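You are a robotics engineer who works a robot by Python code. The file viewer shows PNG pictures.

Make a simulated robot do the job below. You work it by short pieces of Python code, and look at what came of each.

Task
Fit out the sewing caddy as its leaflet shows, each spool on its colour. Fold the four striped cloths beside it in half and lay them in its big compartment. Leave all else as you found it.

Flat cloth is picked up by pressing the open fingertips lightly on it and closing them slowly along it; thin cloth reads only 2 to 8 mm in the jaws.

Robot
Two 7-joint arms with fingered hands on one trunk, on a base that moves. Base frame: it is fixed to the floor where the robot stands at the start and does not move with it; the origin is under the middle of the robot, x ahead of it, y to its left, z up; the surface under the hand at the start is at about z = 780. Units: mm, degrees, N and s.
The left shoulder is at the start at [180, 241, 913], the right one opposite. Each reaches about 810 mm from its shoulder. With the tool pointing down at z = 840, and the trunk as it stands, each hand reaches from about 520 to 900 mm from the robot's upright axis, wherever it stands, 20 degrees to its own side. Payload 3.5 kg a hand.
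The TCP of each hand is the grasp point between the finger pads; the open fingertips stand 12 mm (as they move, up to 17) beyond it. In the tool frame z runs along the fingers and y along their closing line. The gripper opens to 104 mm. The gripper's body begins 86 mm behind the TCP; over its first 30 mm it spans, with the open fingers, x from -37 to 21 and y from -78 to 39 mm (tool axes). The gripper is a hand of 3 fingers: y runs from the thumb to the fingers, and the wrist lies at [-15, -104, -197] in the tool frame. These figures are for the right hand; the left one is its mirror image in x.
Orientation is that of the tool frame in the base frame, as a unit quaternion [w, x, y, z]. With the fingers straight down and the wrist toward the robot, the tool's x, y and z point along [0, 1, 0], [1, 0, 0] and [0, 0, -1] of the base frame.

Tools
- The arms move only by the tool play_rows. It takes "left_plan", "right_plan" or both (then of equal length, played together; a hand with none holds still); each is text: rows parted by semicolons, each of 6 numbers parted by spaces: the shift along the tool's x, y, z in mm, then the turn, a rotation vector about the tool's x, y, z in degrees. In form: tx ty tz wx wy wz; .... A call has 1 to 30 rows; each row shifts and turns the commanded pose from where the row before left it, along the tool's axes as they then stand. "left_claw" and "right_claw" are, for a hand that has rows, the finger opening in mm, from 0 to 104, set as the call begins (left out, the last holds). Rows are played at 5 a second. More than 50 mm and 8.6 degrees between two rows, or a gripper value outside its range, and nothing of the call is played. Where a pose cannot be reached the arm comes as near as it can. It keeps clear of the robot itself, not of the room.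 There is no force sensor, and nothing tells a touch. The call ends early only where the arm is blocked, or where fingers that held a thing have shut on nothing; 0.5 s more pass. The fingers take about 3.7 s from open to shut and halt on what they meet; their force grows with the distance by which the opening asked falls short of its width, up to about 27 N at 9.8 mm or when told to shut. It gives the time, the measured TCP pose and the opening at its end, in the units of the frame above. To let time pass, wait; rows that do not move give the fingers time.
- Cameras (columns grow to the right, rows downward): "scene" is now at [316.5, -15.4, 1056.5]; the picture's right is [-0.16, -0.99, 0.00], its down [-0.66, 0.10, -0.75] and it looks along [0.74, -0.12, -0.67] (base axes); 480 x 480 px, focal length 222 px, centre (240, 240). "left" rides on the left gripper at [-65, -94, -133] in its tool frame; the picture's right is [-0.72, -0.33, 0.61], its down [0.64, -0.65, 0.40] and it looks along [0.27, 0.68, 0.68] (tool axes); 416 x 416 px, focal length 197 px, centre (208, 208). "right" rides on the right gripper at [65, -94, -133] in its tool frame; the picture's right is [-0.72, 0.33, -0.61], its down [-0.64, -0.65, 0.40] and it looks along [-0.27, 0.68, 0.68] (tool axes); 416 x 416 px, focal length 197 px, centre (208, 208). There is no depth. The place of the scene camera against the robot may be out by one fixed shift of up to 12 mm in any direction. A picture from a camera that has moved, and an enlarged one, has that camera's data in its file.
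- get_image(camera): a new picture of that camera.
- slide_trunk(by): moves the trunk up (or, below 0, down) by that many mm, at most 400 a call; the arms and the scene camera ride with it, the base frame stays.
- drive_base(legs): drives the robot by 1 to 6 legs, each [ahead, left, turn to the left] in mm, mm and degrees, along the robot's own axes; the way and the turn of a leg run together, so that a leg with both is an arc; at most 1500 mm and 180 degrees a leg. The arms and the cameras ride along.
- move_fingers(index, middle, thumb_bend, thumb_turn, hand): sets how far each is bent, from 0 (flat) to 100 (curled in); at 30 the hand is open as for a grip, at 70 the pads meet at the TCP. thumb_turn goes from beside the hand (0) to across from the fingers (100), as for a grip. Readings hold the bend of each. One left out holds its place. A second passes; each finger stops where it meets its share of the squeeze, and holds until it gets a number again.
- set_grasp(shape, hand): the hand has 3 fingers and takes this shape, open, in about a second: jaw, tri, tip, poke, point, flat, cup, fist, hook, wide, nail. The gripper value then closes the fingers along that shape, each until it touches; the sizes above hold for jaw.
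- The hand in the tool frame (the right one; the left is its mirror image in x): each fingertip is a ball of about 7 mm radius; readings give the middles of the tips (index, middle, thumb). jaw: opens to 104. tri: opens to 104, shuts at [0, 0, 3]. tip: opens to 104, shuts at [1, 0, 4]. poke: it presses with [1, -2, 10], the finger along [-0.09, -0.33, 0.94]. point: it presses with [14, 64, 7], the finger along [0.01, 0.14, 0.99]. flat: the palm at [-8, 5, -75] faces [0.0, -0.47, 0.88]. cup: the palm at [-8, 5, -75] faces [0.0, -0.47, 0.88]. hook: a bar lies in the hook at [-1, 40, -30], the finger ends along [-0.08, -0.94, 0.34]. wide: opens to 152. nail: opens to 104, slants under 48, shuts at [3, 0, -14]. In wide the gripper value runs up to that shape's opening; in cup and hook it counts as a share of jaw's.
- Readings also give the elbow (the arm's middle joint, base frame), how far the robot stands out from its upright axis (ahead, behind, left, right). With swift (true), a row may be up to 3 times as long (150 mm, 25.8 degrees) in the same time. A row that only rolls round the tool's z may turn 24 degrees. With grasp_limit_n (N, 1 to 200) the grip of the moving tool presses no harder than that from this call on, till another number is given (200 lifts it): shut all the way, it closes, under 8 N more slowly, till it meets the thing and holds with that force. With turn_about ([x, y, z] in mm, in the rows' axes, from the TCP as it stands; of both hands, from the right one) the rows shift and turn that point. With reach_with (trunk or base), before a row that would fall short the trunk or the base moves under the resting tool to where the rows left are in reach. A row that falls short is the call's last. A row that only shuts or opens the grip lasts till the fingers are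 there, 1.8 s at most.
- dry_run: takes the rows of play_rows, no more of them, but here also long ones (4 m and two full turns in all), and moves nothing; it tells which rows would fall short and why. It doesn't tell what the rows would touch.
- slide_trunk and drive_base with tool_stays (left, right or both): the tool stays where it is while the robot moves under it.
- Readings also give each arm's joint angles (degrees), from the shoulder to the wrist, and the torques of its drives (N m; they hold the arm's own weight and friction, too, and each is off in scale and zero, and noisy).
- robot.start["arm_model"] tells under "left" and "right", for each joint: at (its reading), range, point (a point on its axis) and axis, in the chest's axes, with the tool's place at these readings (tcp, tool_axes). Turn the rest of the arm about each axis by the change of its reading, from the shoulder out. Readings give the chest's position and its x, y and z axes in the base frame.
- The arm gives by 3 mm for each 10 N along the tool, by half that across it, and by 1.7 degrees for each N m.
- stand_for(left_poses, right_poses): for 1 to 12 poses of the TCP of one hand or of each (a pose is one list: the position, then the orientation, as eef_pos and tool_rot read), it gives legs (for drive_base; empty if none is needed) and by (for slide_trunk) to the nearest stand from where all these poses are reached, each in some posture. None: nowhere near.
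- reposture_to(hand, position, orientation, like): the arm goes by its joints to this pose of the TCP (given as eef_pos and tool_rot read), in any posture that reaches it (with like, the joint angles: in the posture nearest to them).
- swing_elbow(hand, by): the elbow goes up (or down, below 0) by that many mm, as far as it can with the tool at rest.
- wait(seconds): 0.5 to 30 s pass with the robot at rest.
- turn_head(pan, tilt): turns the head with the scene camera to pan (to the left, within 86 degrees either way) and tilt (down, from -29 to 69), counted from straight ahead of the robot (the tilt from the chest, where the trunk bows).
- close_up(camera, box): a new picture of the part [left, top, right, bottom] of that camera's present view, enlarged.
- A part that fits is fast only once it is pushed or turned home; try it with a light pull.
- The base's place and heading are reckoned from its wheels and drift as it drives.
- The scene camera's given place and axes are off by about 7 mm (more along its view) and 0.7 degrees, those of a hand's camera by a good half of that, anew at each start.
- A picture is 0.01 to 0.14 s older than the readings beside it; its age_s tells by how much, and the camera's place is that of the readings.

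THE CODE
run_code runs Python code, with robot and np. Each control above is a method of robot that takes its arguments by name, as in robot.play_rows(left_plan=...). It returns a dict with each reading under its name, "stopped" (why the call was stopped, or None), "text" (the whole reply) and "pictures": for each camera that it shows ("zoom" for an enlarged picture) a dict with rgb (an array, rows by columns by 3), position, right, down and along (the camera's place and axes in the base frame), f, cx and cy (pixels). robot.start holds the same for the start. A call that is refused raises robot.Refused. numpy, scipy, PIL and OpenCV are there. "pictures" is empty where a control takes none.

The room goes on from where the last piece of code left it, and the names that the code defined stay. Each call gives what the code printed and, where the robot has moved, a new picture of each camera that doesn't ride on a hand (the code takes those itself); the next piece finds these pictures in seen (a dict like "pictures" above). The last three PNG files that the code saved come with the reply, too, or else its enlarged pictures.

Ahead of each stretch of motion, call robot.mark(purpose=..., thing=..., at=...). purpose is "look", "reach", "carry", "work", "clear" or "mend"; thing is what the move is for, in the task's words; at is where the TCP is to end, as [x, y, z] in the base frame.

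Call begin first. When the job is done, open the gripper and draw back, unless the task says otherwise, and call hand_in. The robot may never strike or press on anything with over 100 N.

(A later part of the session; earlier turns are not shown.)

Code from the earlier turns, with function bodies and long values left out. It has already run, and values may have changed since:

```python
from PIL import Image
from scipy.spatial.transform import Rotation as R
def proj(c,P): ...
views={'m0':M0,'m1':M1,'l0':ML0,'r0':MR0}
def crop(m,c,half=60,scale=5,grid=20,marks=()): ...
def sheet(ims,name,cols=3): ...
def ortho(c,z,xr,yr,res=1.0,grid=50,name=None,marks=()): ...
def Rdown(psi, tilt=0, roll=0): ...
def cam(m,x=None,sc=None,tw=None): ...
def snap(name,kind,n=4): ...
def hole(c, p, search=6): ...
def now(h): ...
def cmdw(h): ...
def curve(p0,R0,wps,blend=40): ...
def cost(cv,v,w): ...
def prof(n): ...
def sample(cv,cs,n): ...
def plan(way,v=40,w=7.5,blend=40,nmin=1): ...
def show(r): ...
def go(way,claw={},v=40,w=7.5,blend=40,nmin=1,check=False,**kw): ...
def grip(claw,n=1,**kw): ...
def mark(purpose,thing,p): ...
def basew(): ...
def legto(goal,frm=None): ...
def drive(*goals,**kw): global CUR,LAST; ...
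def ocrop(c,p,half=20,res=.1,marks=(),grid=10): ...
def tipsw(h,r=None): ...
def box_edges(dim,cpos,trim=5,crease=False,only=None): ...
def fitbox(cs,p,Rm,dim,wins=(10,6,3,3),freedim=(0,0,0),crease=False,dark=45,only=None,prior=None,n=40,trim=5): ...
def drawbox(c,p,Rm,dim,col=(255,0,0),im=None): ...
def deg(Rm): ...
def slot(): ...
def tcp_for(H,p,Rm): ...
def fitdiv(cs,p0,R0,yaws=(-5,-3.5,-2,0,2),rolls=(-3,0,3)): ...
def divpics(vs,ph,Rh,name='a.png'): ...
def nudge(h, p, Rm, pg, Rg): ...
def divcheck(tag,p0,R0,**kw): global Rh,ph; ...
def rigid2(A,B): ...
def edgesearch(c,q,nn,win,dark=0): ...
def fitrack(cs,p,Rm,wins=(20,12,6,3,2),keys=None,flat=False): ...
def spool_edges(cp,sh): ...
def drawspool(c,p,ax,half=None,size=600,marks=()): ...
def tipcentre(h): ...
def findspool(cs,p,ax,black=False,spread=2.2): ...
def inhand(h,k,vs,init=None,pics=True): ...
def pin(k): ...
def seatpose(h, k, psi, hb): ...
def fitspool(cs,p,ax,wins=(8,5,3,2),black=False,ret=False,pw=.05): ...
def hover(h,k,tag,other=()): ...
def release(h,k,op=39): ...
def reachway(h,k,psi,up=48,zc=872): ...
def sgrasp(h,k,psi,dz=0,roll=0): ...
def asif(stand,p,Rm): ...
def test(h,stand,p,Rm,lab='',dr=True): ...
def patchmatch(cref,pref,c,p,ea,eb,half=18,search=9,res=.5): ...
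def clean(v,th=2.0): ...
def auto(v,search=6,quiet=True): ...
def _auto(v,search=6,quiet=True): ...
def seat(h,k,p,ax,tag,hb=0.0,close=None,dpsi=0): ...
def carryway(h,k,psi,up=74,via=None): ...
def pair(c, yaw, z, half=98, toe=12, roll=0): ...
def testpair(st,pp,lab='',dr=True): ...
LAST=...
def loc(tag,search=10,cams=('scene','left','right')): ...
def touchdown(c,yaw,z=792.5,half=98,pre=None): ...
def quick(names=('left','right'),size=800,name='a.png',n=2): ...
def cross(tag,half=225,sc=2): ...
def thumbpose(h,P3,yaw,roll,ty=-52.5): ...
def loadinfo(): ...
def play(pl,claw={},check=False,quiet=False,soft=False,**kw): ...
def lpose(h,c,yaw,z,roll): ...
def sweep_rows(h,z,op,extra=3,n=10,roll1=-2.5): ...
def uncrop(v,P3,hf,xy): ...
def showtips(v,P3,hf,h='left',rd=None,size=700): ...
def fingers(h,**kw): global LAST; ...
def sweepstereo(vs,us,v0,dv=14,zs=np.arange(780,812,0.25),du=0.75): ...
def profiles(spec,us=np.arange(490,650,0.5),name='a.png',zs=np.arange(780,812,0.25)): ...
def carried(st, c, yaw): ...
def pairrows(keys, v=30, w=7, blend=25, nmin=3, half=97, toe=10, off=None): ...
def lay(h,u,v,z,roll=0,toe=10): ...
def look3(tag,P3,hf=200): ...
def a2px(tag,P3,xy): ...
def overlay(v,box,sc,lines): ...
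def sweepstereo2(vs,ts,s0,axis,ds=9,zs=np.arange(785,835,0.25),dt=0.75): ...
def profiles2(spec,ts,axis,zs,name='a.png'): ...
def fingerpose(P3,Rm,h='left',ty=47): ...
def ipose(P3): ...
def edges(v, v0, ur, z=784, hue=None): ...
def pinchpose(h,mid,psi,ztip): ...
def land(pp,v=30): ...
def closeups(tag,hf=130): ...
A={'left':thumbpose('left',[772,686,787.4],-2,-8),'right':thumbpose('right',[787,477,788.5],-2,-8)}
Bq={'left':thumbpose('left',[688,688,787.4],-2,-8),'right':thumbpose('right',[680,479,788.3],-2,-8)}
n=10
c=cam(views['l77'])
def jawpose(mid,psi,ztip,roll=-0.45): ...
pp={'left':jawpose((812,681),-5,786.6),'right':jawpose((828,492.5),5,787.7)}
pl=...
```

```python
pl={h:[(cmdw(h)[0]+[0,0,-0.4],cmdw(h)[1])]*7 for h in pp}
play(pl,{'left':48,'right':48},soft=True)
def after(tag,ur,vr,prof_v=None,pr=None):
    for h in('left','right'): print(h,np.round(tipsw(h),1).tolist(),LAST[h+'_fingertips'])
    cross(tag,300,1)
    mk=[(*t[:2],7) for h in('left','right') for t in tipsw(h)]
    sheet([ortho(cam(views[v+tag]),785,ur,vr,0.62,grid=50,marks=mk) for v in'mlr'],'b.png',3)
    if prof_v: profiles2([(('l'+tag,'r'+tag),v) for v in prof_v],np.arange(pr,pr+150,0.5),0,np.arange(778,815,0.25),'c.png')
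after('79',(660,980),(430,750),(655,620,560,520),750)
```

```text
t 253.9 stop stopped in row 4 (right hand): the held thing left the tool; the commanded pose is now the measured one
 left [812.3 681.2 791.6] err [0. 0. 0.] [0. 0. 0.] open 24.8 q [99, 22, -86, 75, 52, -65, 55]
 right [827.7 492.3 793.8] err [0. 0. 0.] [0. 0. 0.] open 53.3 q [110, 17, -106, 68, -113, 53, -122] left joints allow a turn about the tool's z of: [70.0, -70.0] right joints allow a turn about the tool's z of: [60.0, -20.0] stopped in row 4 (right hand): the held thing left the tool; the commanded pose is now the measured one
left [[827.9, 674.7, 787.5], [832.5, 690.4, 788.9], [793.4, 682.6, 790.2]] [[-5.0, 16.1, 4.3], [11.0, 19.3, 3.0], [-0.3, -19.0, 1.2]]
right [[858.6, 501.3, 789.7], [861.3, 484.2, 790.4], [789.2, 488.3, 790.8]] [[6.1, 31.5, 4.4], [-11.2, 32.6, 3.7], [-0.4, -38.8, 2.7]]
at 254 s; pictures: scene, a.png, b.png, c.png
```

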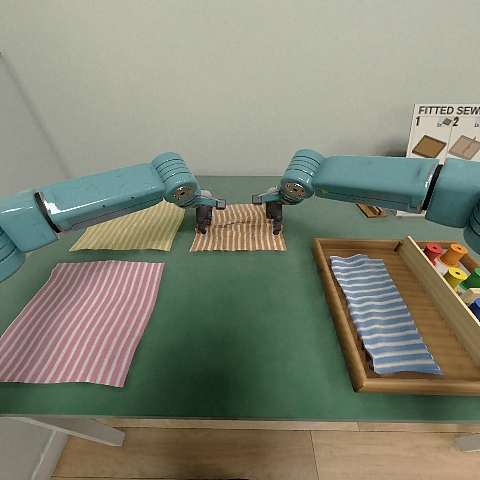

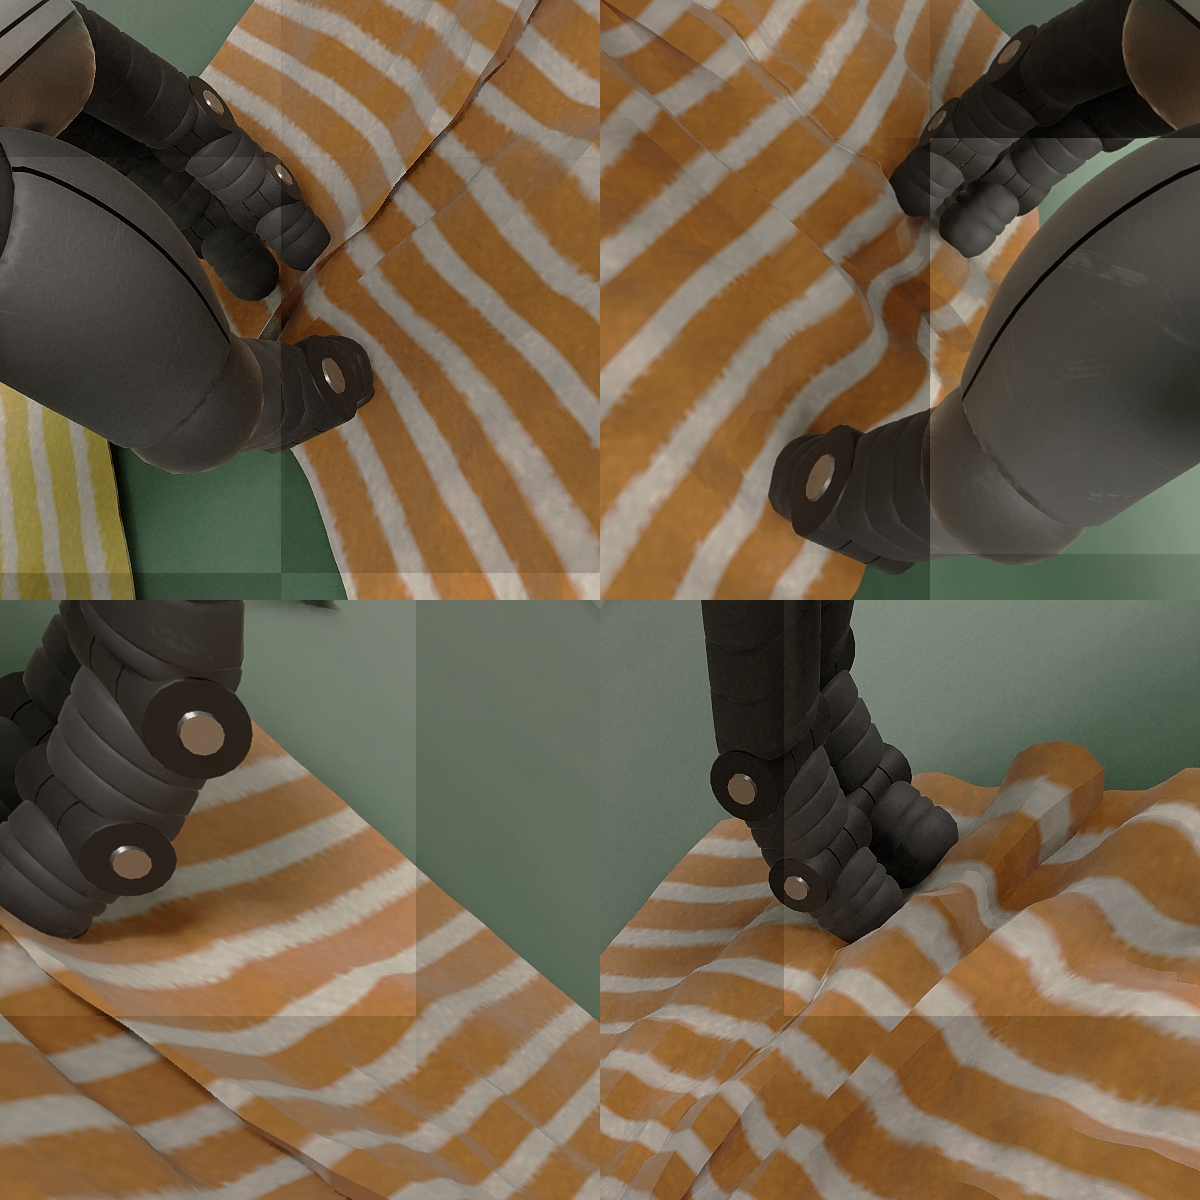

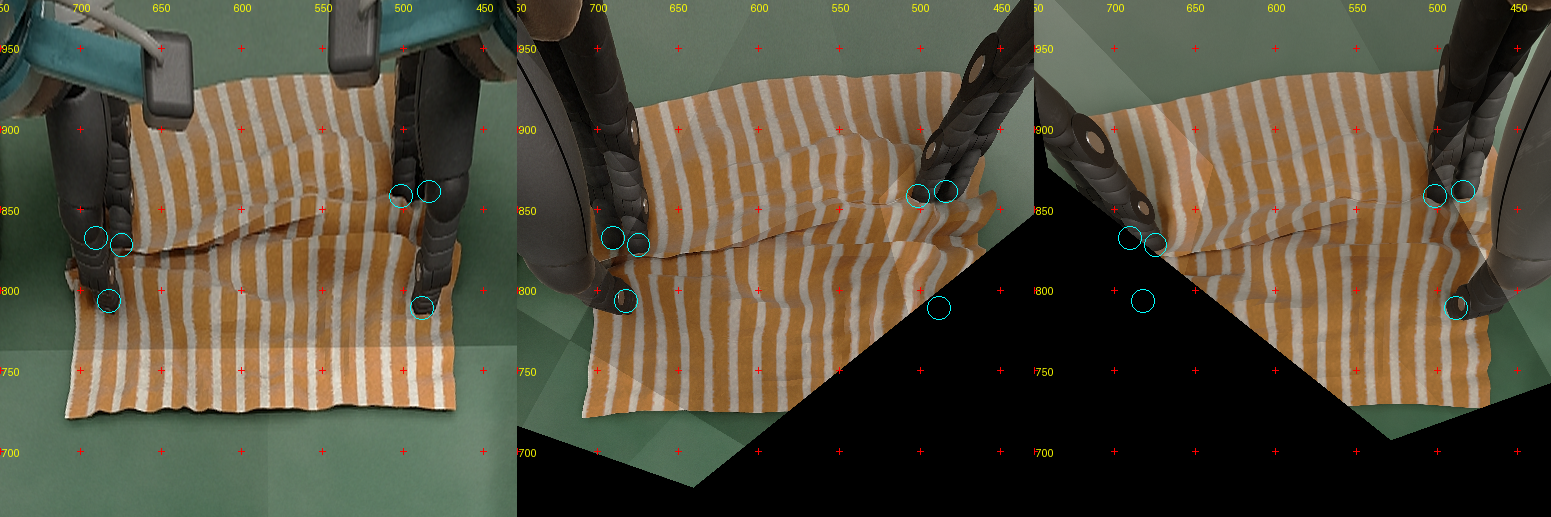

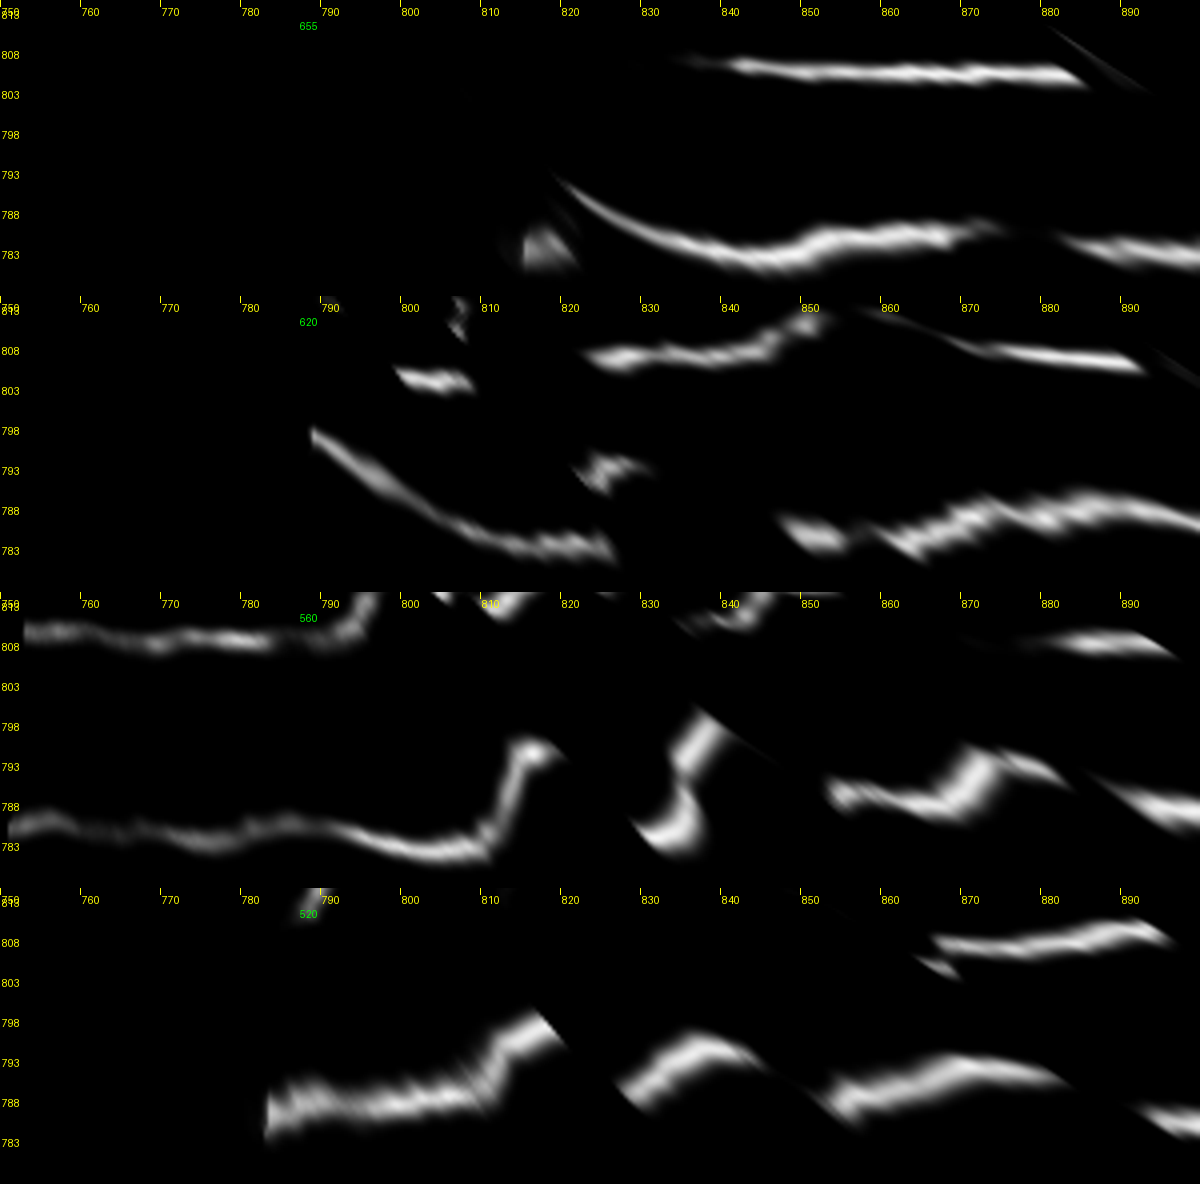

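```python
pL,RL=cmdw('left'); pR,RR=cmdw('right'); yL=Rdown(-5)[:,1]; yR=Rdown(5)[:,1]
RL2=Rdown(-5,0,-0.6); pL2=pL+yL*9; pL2[2]=791.3
pR2=pR+yR*23+[0,0,9]
play({'left':[((pL+pL2)/2,RL2),(pL2,RL2),(pL2,RL2)],'right':[(pR+[0,0,7],RR),(pR+yR*12+[0,0,9],RR),(pR2,RR)]},soft=True,quiet=True,grasp_limit_n=16)
print(np.round(tipsw('left'),1).tolist(),LAST['left_fingertips'])
fingers('left',index=67,middle=67)
fingers('right',index=67,middle=67,thumb_bend=31,thumb_turn=100)
for h in pp: print(h,np.round(tipsw(h),1).tolist(),LAST[h+'_fingertips'])
after('80',(660,980),(430,750))
```

```text
[[836.6, 673.6, 787.8], [841.2, 689.2, 789.2], [797.7, 681.3, 789.0]] [[-5.0, 16.1, 4.3], [11.0, 19.3, 3.0], [-0.8, -23.4, 2.8]]
left t 256.0 None [68.0, 67.0, 60.0, 100.0] [[-5.8, 10.7, 3.7], [11.0, 10.9, 4.0], [-0.1, -19.6, 2.5]] 16.7
right t 257.3 None [66.0, 67.0, 34.0, 98.0] [[5.7, 11.4, 4.2], [-11.4, 11.5, 4.5], [0.5, -58.5, 1.5]] 55.2
left [[831.7, 673.4, 788.3], [833.4, 690.1, 788.0], [802.0, 681.8, 789.2]] [[-5.8, 10.7, 3.7], [11.0, 10.9, 4.0], [-0.1, -19.6, 2.5]]
right [[862.0, 501.2, 799.0], [863.7, 484.2, 798.7], [792.9, 489.5, 801.1]] [[5.7, 11.4, 4.2], [-11.4, 11.5, 4.5], [0.5, -58.5, 1.5]]
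left [[831.7, 673.4, 788.3], [833.4, 690.1, 788.0], [802.0, 681.8, 789.2]] [[-5.8, 10.7, 3.7], [11.0, 10.9, 4.0], [-0.1, -19.6, 2.5]]
right [[862.0, 501.2, 799.0], [863.7, 484.2, 798.7], [792.9, 489.5, 801.1]] [[5.7, 11.4, 4.2], [-11.4, 11.5, 4.5], [0.5, -58.5, 1.5]]
at 257 s; pictures: scene, a.png, b.png
```

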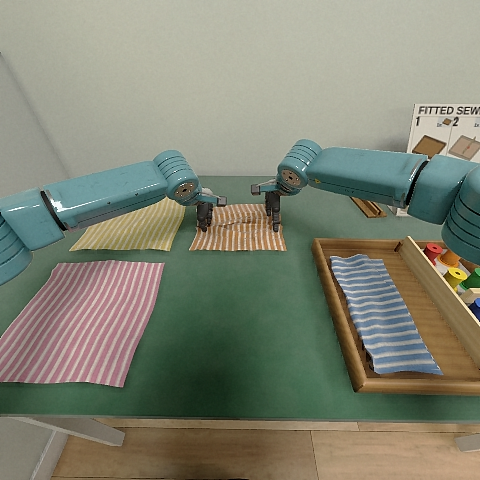

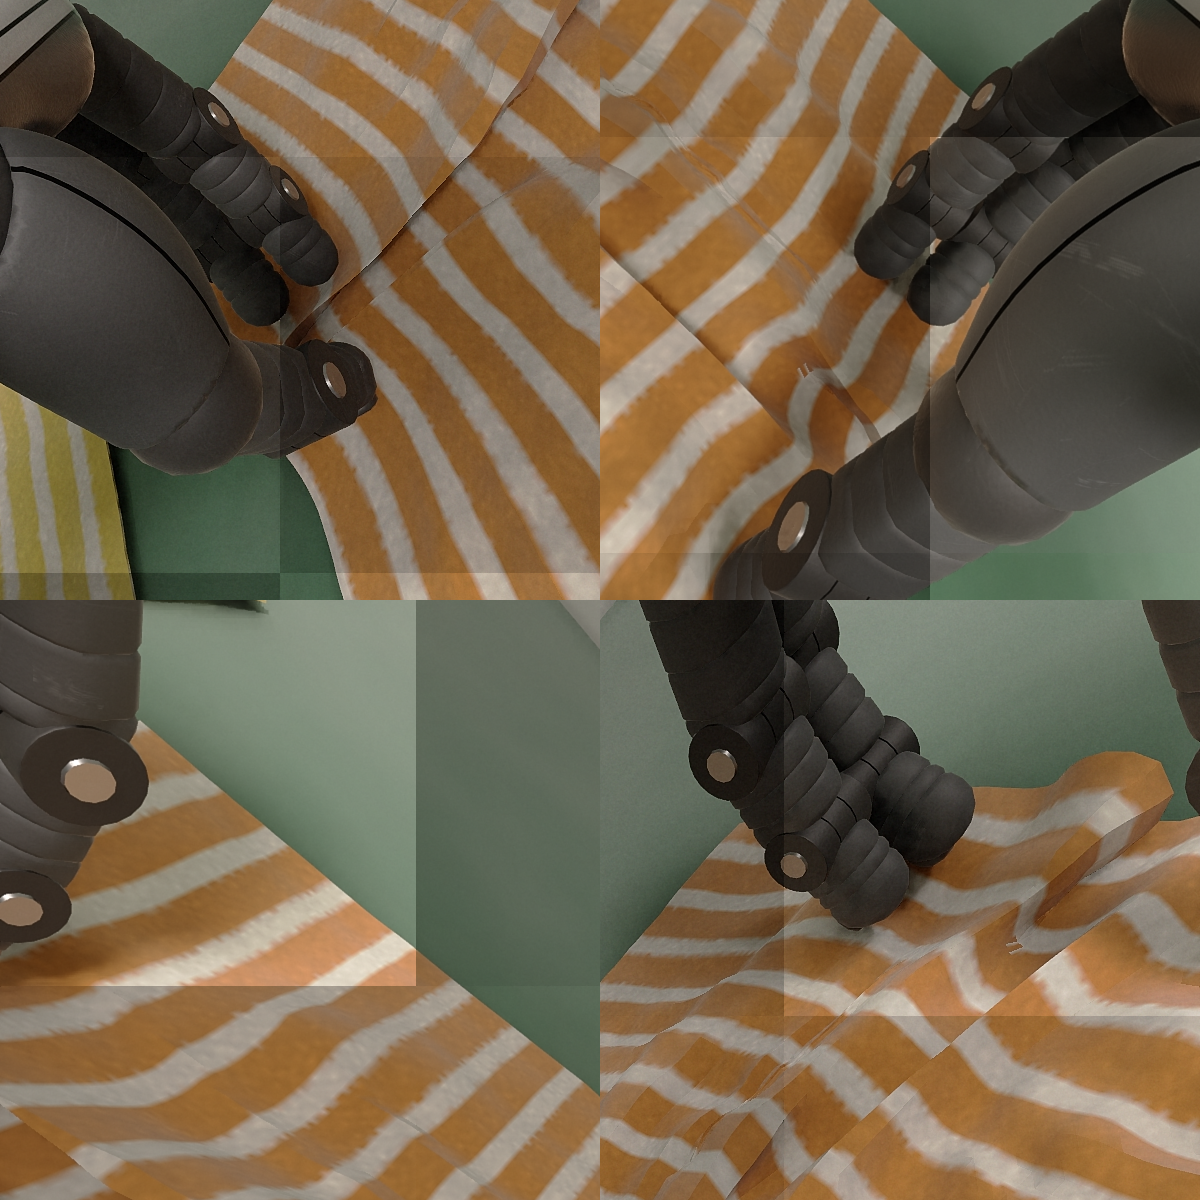

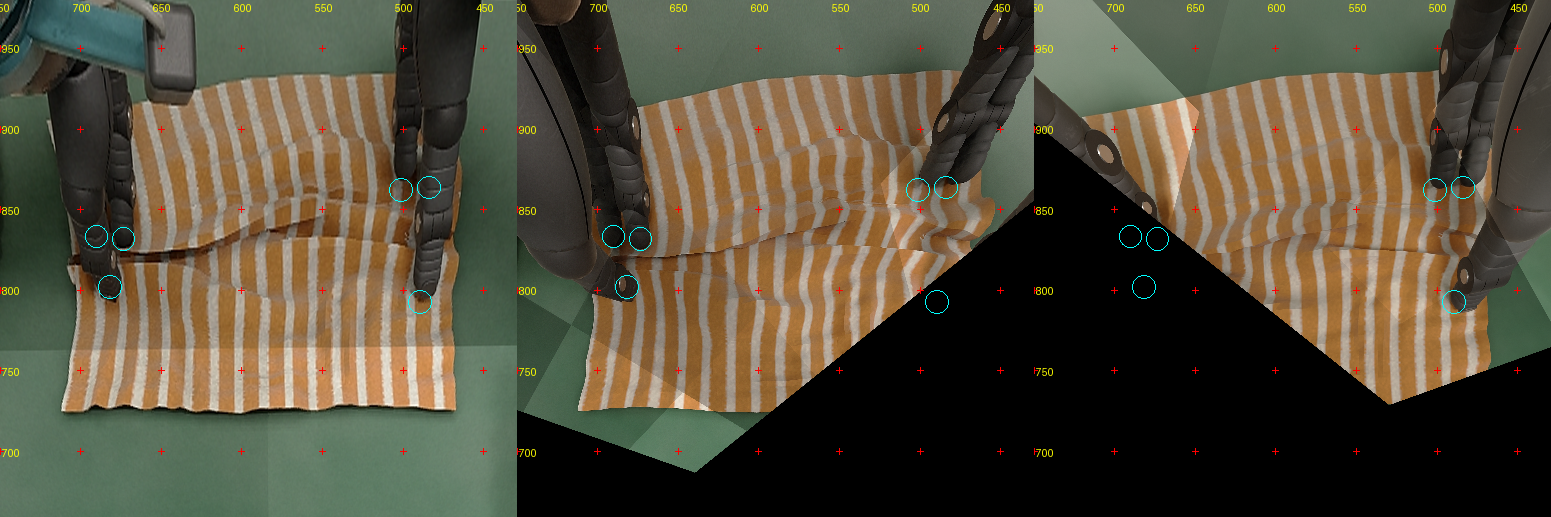

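```python
pR_=pinchpose('right',(829,492.5),5,788.3)
play({'right':[(pR_[0]+[0,0,5],pR_[1]),(pR_[0]+[0,0,1.5],pR_[1]),pR_]},soft=True,quiet=True)
print(np.round(tipsw('right'),1).tolist())
mark('work','orange cloth',(cmdw('left')[0]+cmdw('right')[0])/2)
fingers('left',thumb_bend=75)
fingers('right',thumb_bend=52)
after('81',(660,980),(430,750))
```

```text
[[862.9, 502.0, 789.7], [865.1, 484.3, 789.4], [794.3, 490.4, 789.7]]
left t 259.3 None [67.0, 68.0, 73.0, 100.0] [[-6.6, 11.5, 4.0], [11.0, 10.9, 4.0], [-1.8, -3.2, 1.2]] 0.3
right t 260.6 None [67.0, 67.0, 48.0, 100.0] [[6.4, 10.8, 4.1], [-11.4, 11.5, 4.5], [-0.7, -40.3, 2.5]] 36.3
left [[831.9, 672.8, 788.0], [832.9, 690.4, 788.1], [817.7, 678.9, 790.7]] [[-6.6, 11.5, 4.0], [11.0, 10.9, 4.0], [-1.8, -3.2, 1.2]]
right [[861.1, 501.5, 790.5], [863.2, 483.9, 790.2], [810.7, 490.2, 790.7]] [[6.4, 10.8, 4.1], [-11.4, 11.5, 4.5], [-0.7, -40.3, 2.5]]
at 261 s; pictures: scene, a.png, b.png
```

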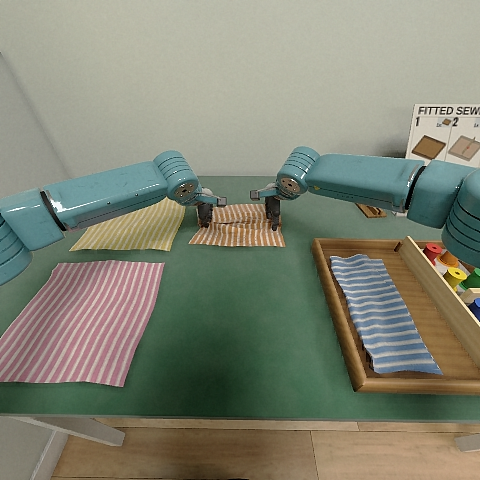

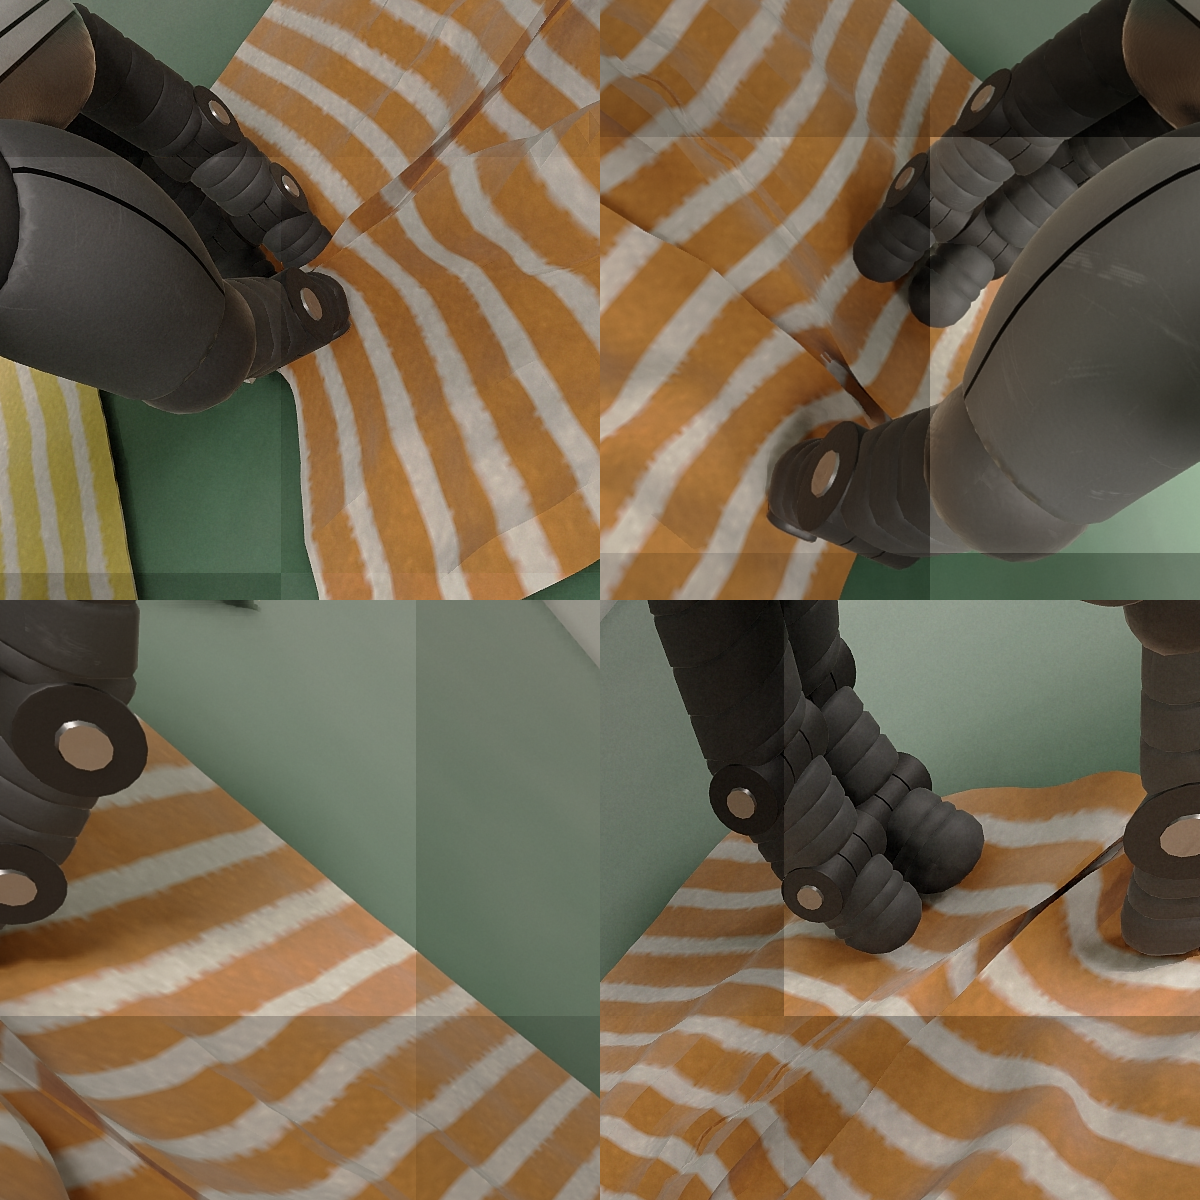

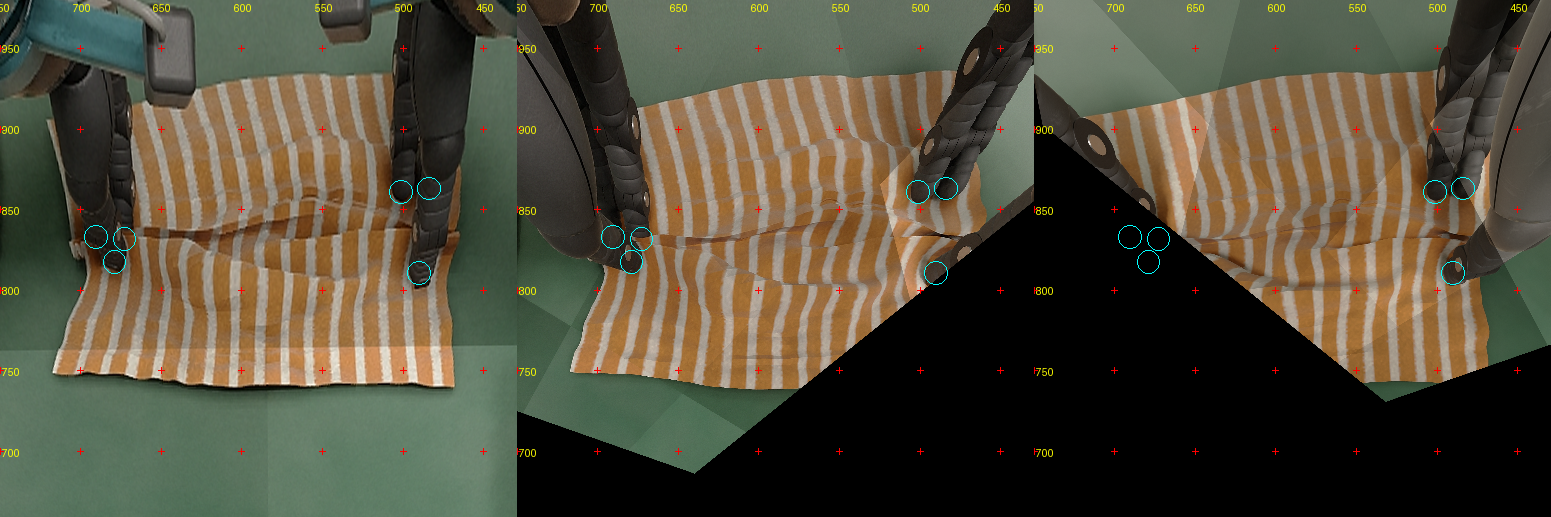

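```python
fingers('right',thumb_bend=75)
after('82',(660,980),(430,750))
```

```text
right t 262.0 None [67.0, 67.0, 75.0, 100.0] [[6.4, 10.8, 4.1], [-11.4, 11.5, 4.5], [0.0, -4.1, 0.4]] 1.6
left [[832.1, 672.8, 788.1], [833.1, 690.4, 788.2], [817.9, 678.9, 790.8]] [[-6.6, 11.5, 4.0], [11.0, 10.9, 4.0], [-1.8, -3.2, 1.2]]
right [[862.2, 502.0, 789.7], [864.4, 484.3, 789.3], [847.8, 494.4, 792.8]] [[6.4, 10.8, 4.1], [-11.4, 11.5, 4.5], [0.0, -4.1, 0.4]]
at 262 s; pictures: scene, a.png, b.png
```

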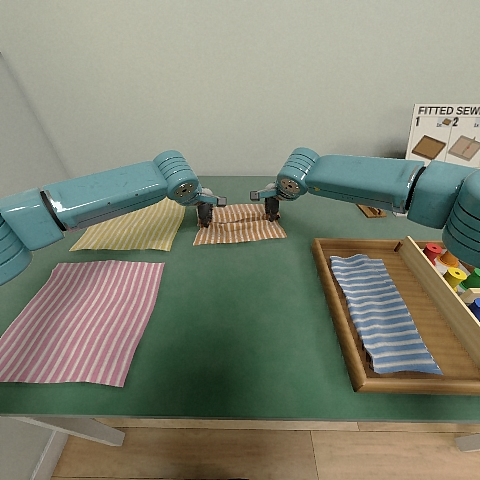

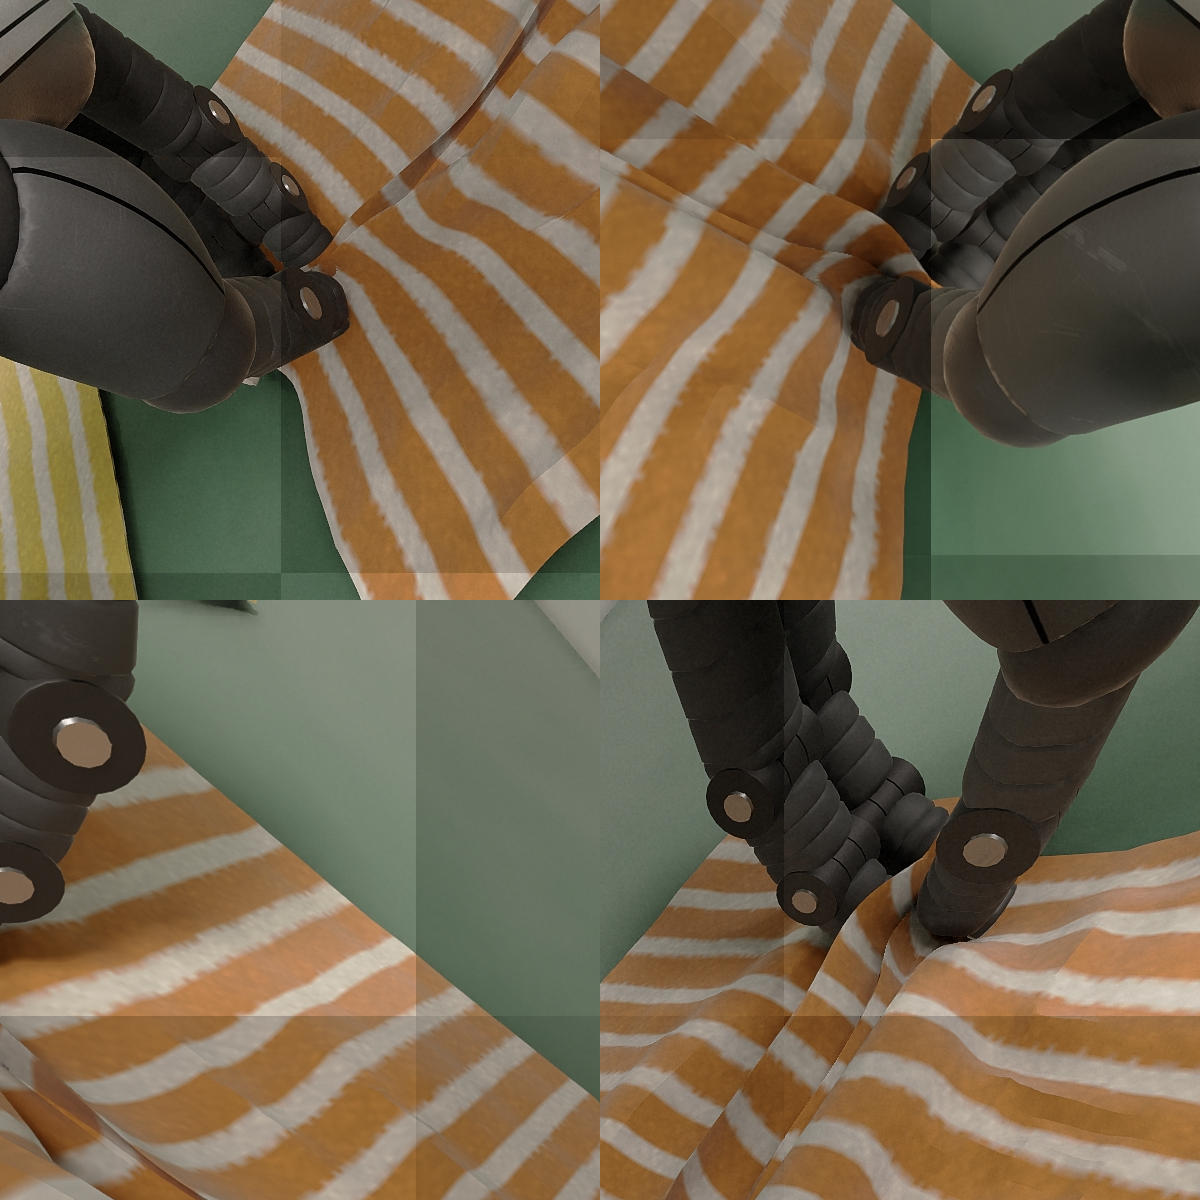

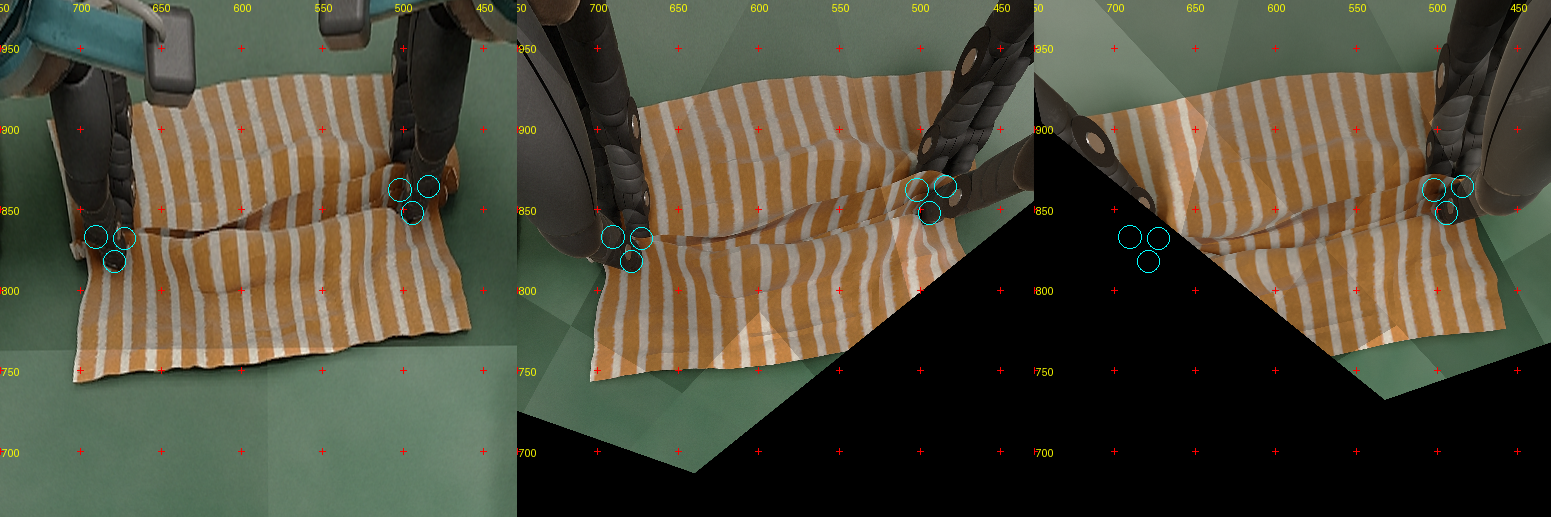

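```python
for h in('left','right'): fingers(h,index=75,middle=75)
pl={h:[(cmdw(h)[0]+[0,0,dz],cmdw(h)[1]) for dz in(3,8,15,23,29,32)] for h in('left','right')}
play(pl,soft=True)
after('83',(660,980),(430,750))
```

```text
left t 264.0 None [70.0, 73.0, 69.0, 100.0] [[-6.6, 8.3, 2.9], [9.7, 1.0, -3.1], [-3.1, -5.8, 2.0]] 0.0
right t 265.3 None [70.0, 72.0, 71.0, 100.0] [[7.5, 8.8, 2.9], [-11.3, 5.4, 0.0], [1.8, -6.7, 2.0]] 0.9
t 267.3 stop None
 left [822.3 680.6 821.7] err [ 1.1  0.2 -1.6] [ 0.3 -0.  -0.2] open 0.0 q [101, 20, -84, 72, 55, -67, 51]
 right [852.7 494.3 824.1] err [ 0.3 -0.3 -0. ] [-0.2  0.  -0.2] open 0.3 q [112, 14, -104, 60, -110, 53, -128] left joints allow a turn about the tool's z of: [70.0, -60.0] right joints allow a turn about the tool's z of: [50.0, -20.0]
left [[830.0, 673.3, 818.9], [824.2, 690.1, 824.9], [815.3, 678.2, 819.6]] [[-6.6, 8.3, 2.9], [9.7, 1.0, -3.1], [-3.0, -6.8, 2.0]]
right [[858.8, 501.7, 822.3], [855.1, 483.9, 826.7], [843.8, 495.8, 820.7]] [[6.9, 6.7, 2.0], [-10.5, 1.7, -2.5], [2.3, -8.8, 3.1]]
at 267 s; pictures: scene, a.png, b.png
```

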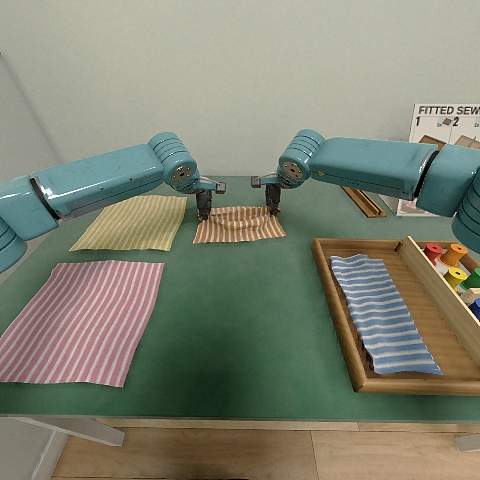

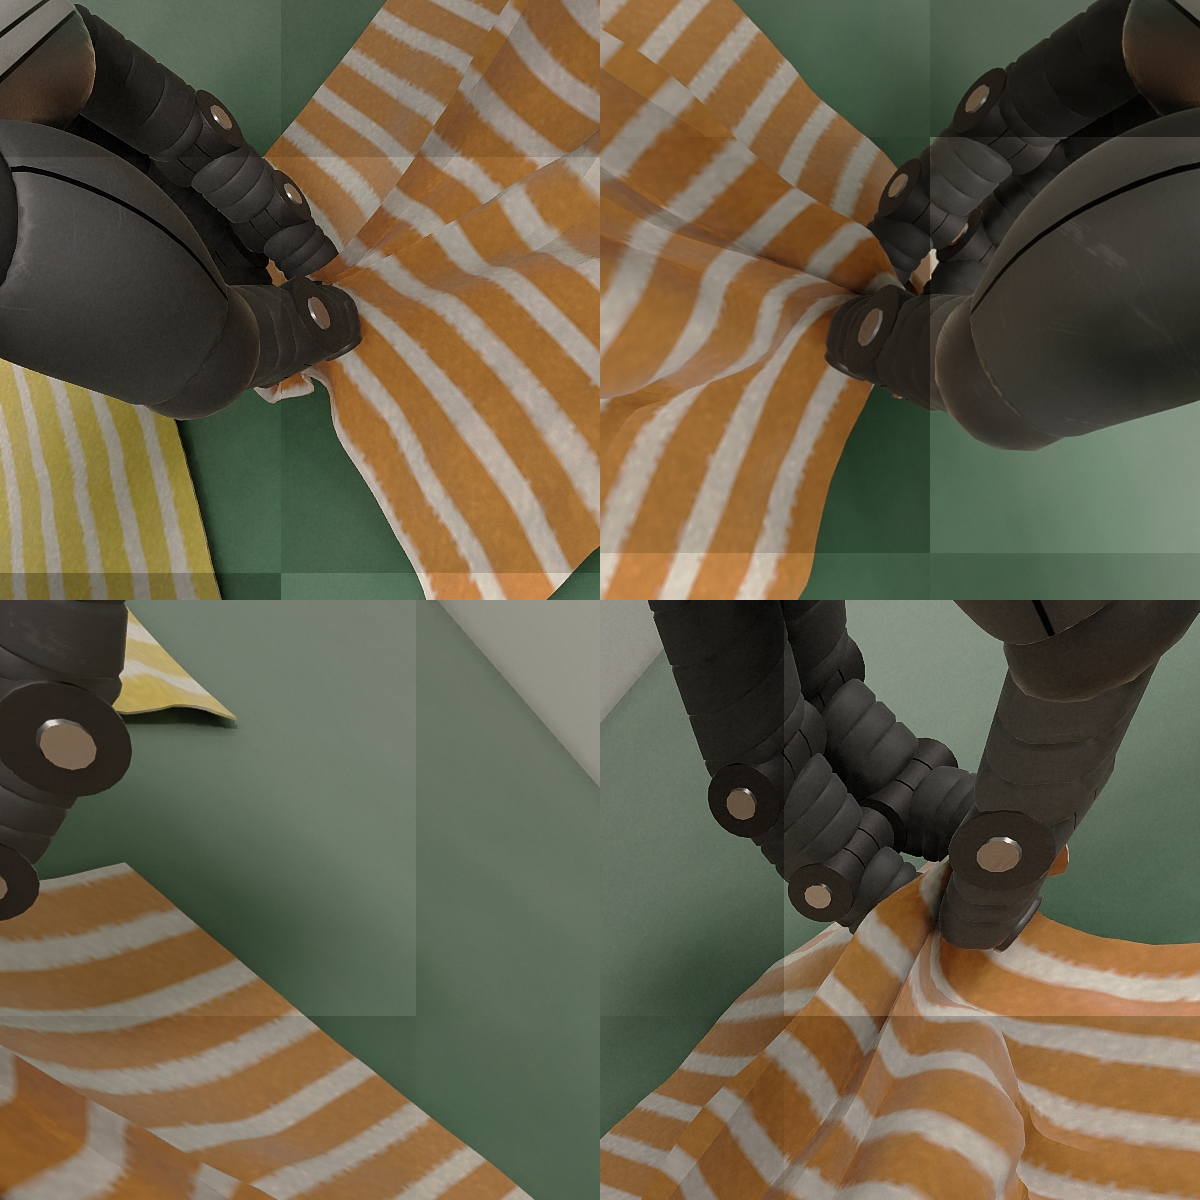

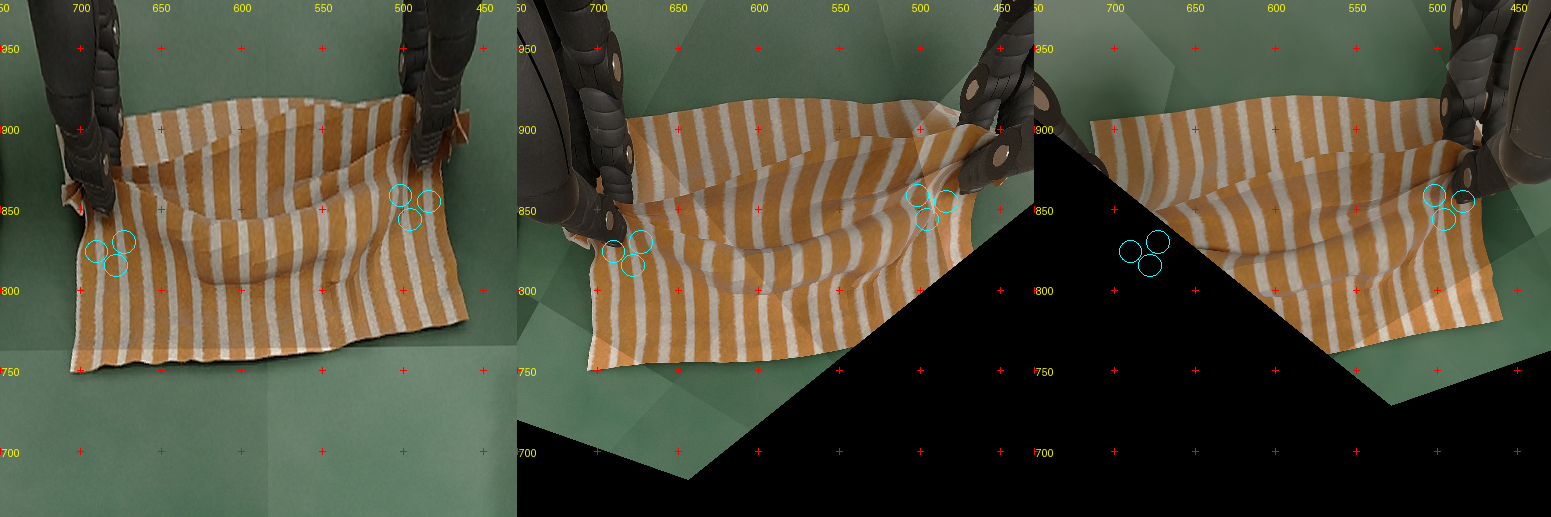

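```python
def pairfromnow(keys,half=95,toe=10,**kw):
    # rows from the present (free) hand poses into a pair path; offsets fade out over the way
    pl_,pr_=cmdw('left'),cmdw('right'); c=(pl_[0]+pr_[0])/2; d=pl_[0]-pr_[0]; yaw=np.degrees(np.arctan2(-d[0],d[1]))
    pl=pairrows([(c[0],c[1],c[2],yaw,0)]+keys,half=half,toe=toe,**kw); p0=pair(c[:2],yaw,c[2],half,toe,0); n=len(pl['left'])
    for h in pl:
        p,Rm=cmdw(h); dp=p0[h][1].T@(p-p0[h][0]); dr=R.from_matrix(p0[h][1].T@Rm).as_rotvec()
        for i in range(n):
            s=max(0,1-(i+1)/(0.6*n)); q,Q=pl[h][i]; pl[h][i]=(q+Q@dp*s,Q@R.from_rotvec(dr*s).as_matrix())
    return pl
PST=(98,588,-38)
c_,y_=carried(PST,(578,385),-90); print(c_,y_)
pl=pairfromnow([(825,588,915,6,0),(*c_,940,y_,0)],v=36,w=7,blend=45)
mark('carry','orange cloth',[578,385,940])
if play(pl,check=True):
    play(pl,soft=True)
    drive(PST)
    loc('84')
    Image.fromarray(views['m84']['rgb']).resize((1100,1100),Image.LANCZOS).save('a.png')
    sheet([Image.fromarray(views[v]['rgb']).resize((800,800),Image.LANCZOS) for v in('l84','r84')],'b.png',2)
    print(now('left')[0],now('right')[0])
```

```text
[605.  719.4] -51.92497501071433
13 rows: ['every row is in reach']
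t 271.1 stop None
 left [680.6 778.5 939.1] err [ 0.8  0.5 -0.9] [-0.   0.1  0.2] open 0.0 q [105, 51, -68, 96, 101, -75, -16]
 right [530.5 661.  938.8] err [ 0.4  0.2 -1.2] [ 0.2 -0.  -0.1] open 0.3 q [136, -14, -93, 92, -84, 110, -37] left joints allow a turn about the tool's z of: [90.0, -210.0] right joints allow a turn about the tool's z of: [40.0, -120.0]
t 273.7 stop None
 left [674.3 387.7 939. ] err [0. 0. 0.] [0. 0. 0.] open 0.0 q [105, 51, -68, 96, 101, -75, -16]
 right [483.8 387.  938.7] err [0. 0. 0.] [0. 0. 0.] open 0.3 q [136, -14, -93, 92, -84, 110, -37]
base [ 96.6 589.  -37.9] [283.3, 469.0, 1042.5] [620.0, 240.0, 530.0, 300.0]
base [ 95.4 586.5 -38. ] [-2.7  4.9  0.1] {'m84': 10, 'l84': 8, 'r84': 12}
[672.9 384.4 939. ] [482.4 384.  938.7]
at 274 s; pictures: scene, a.png, b.png
```

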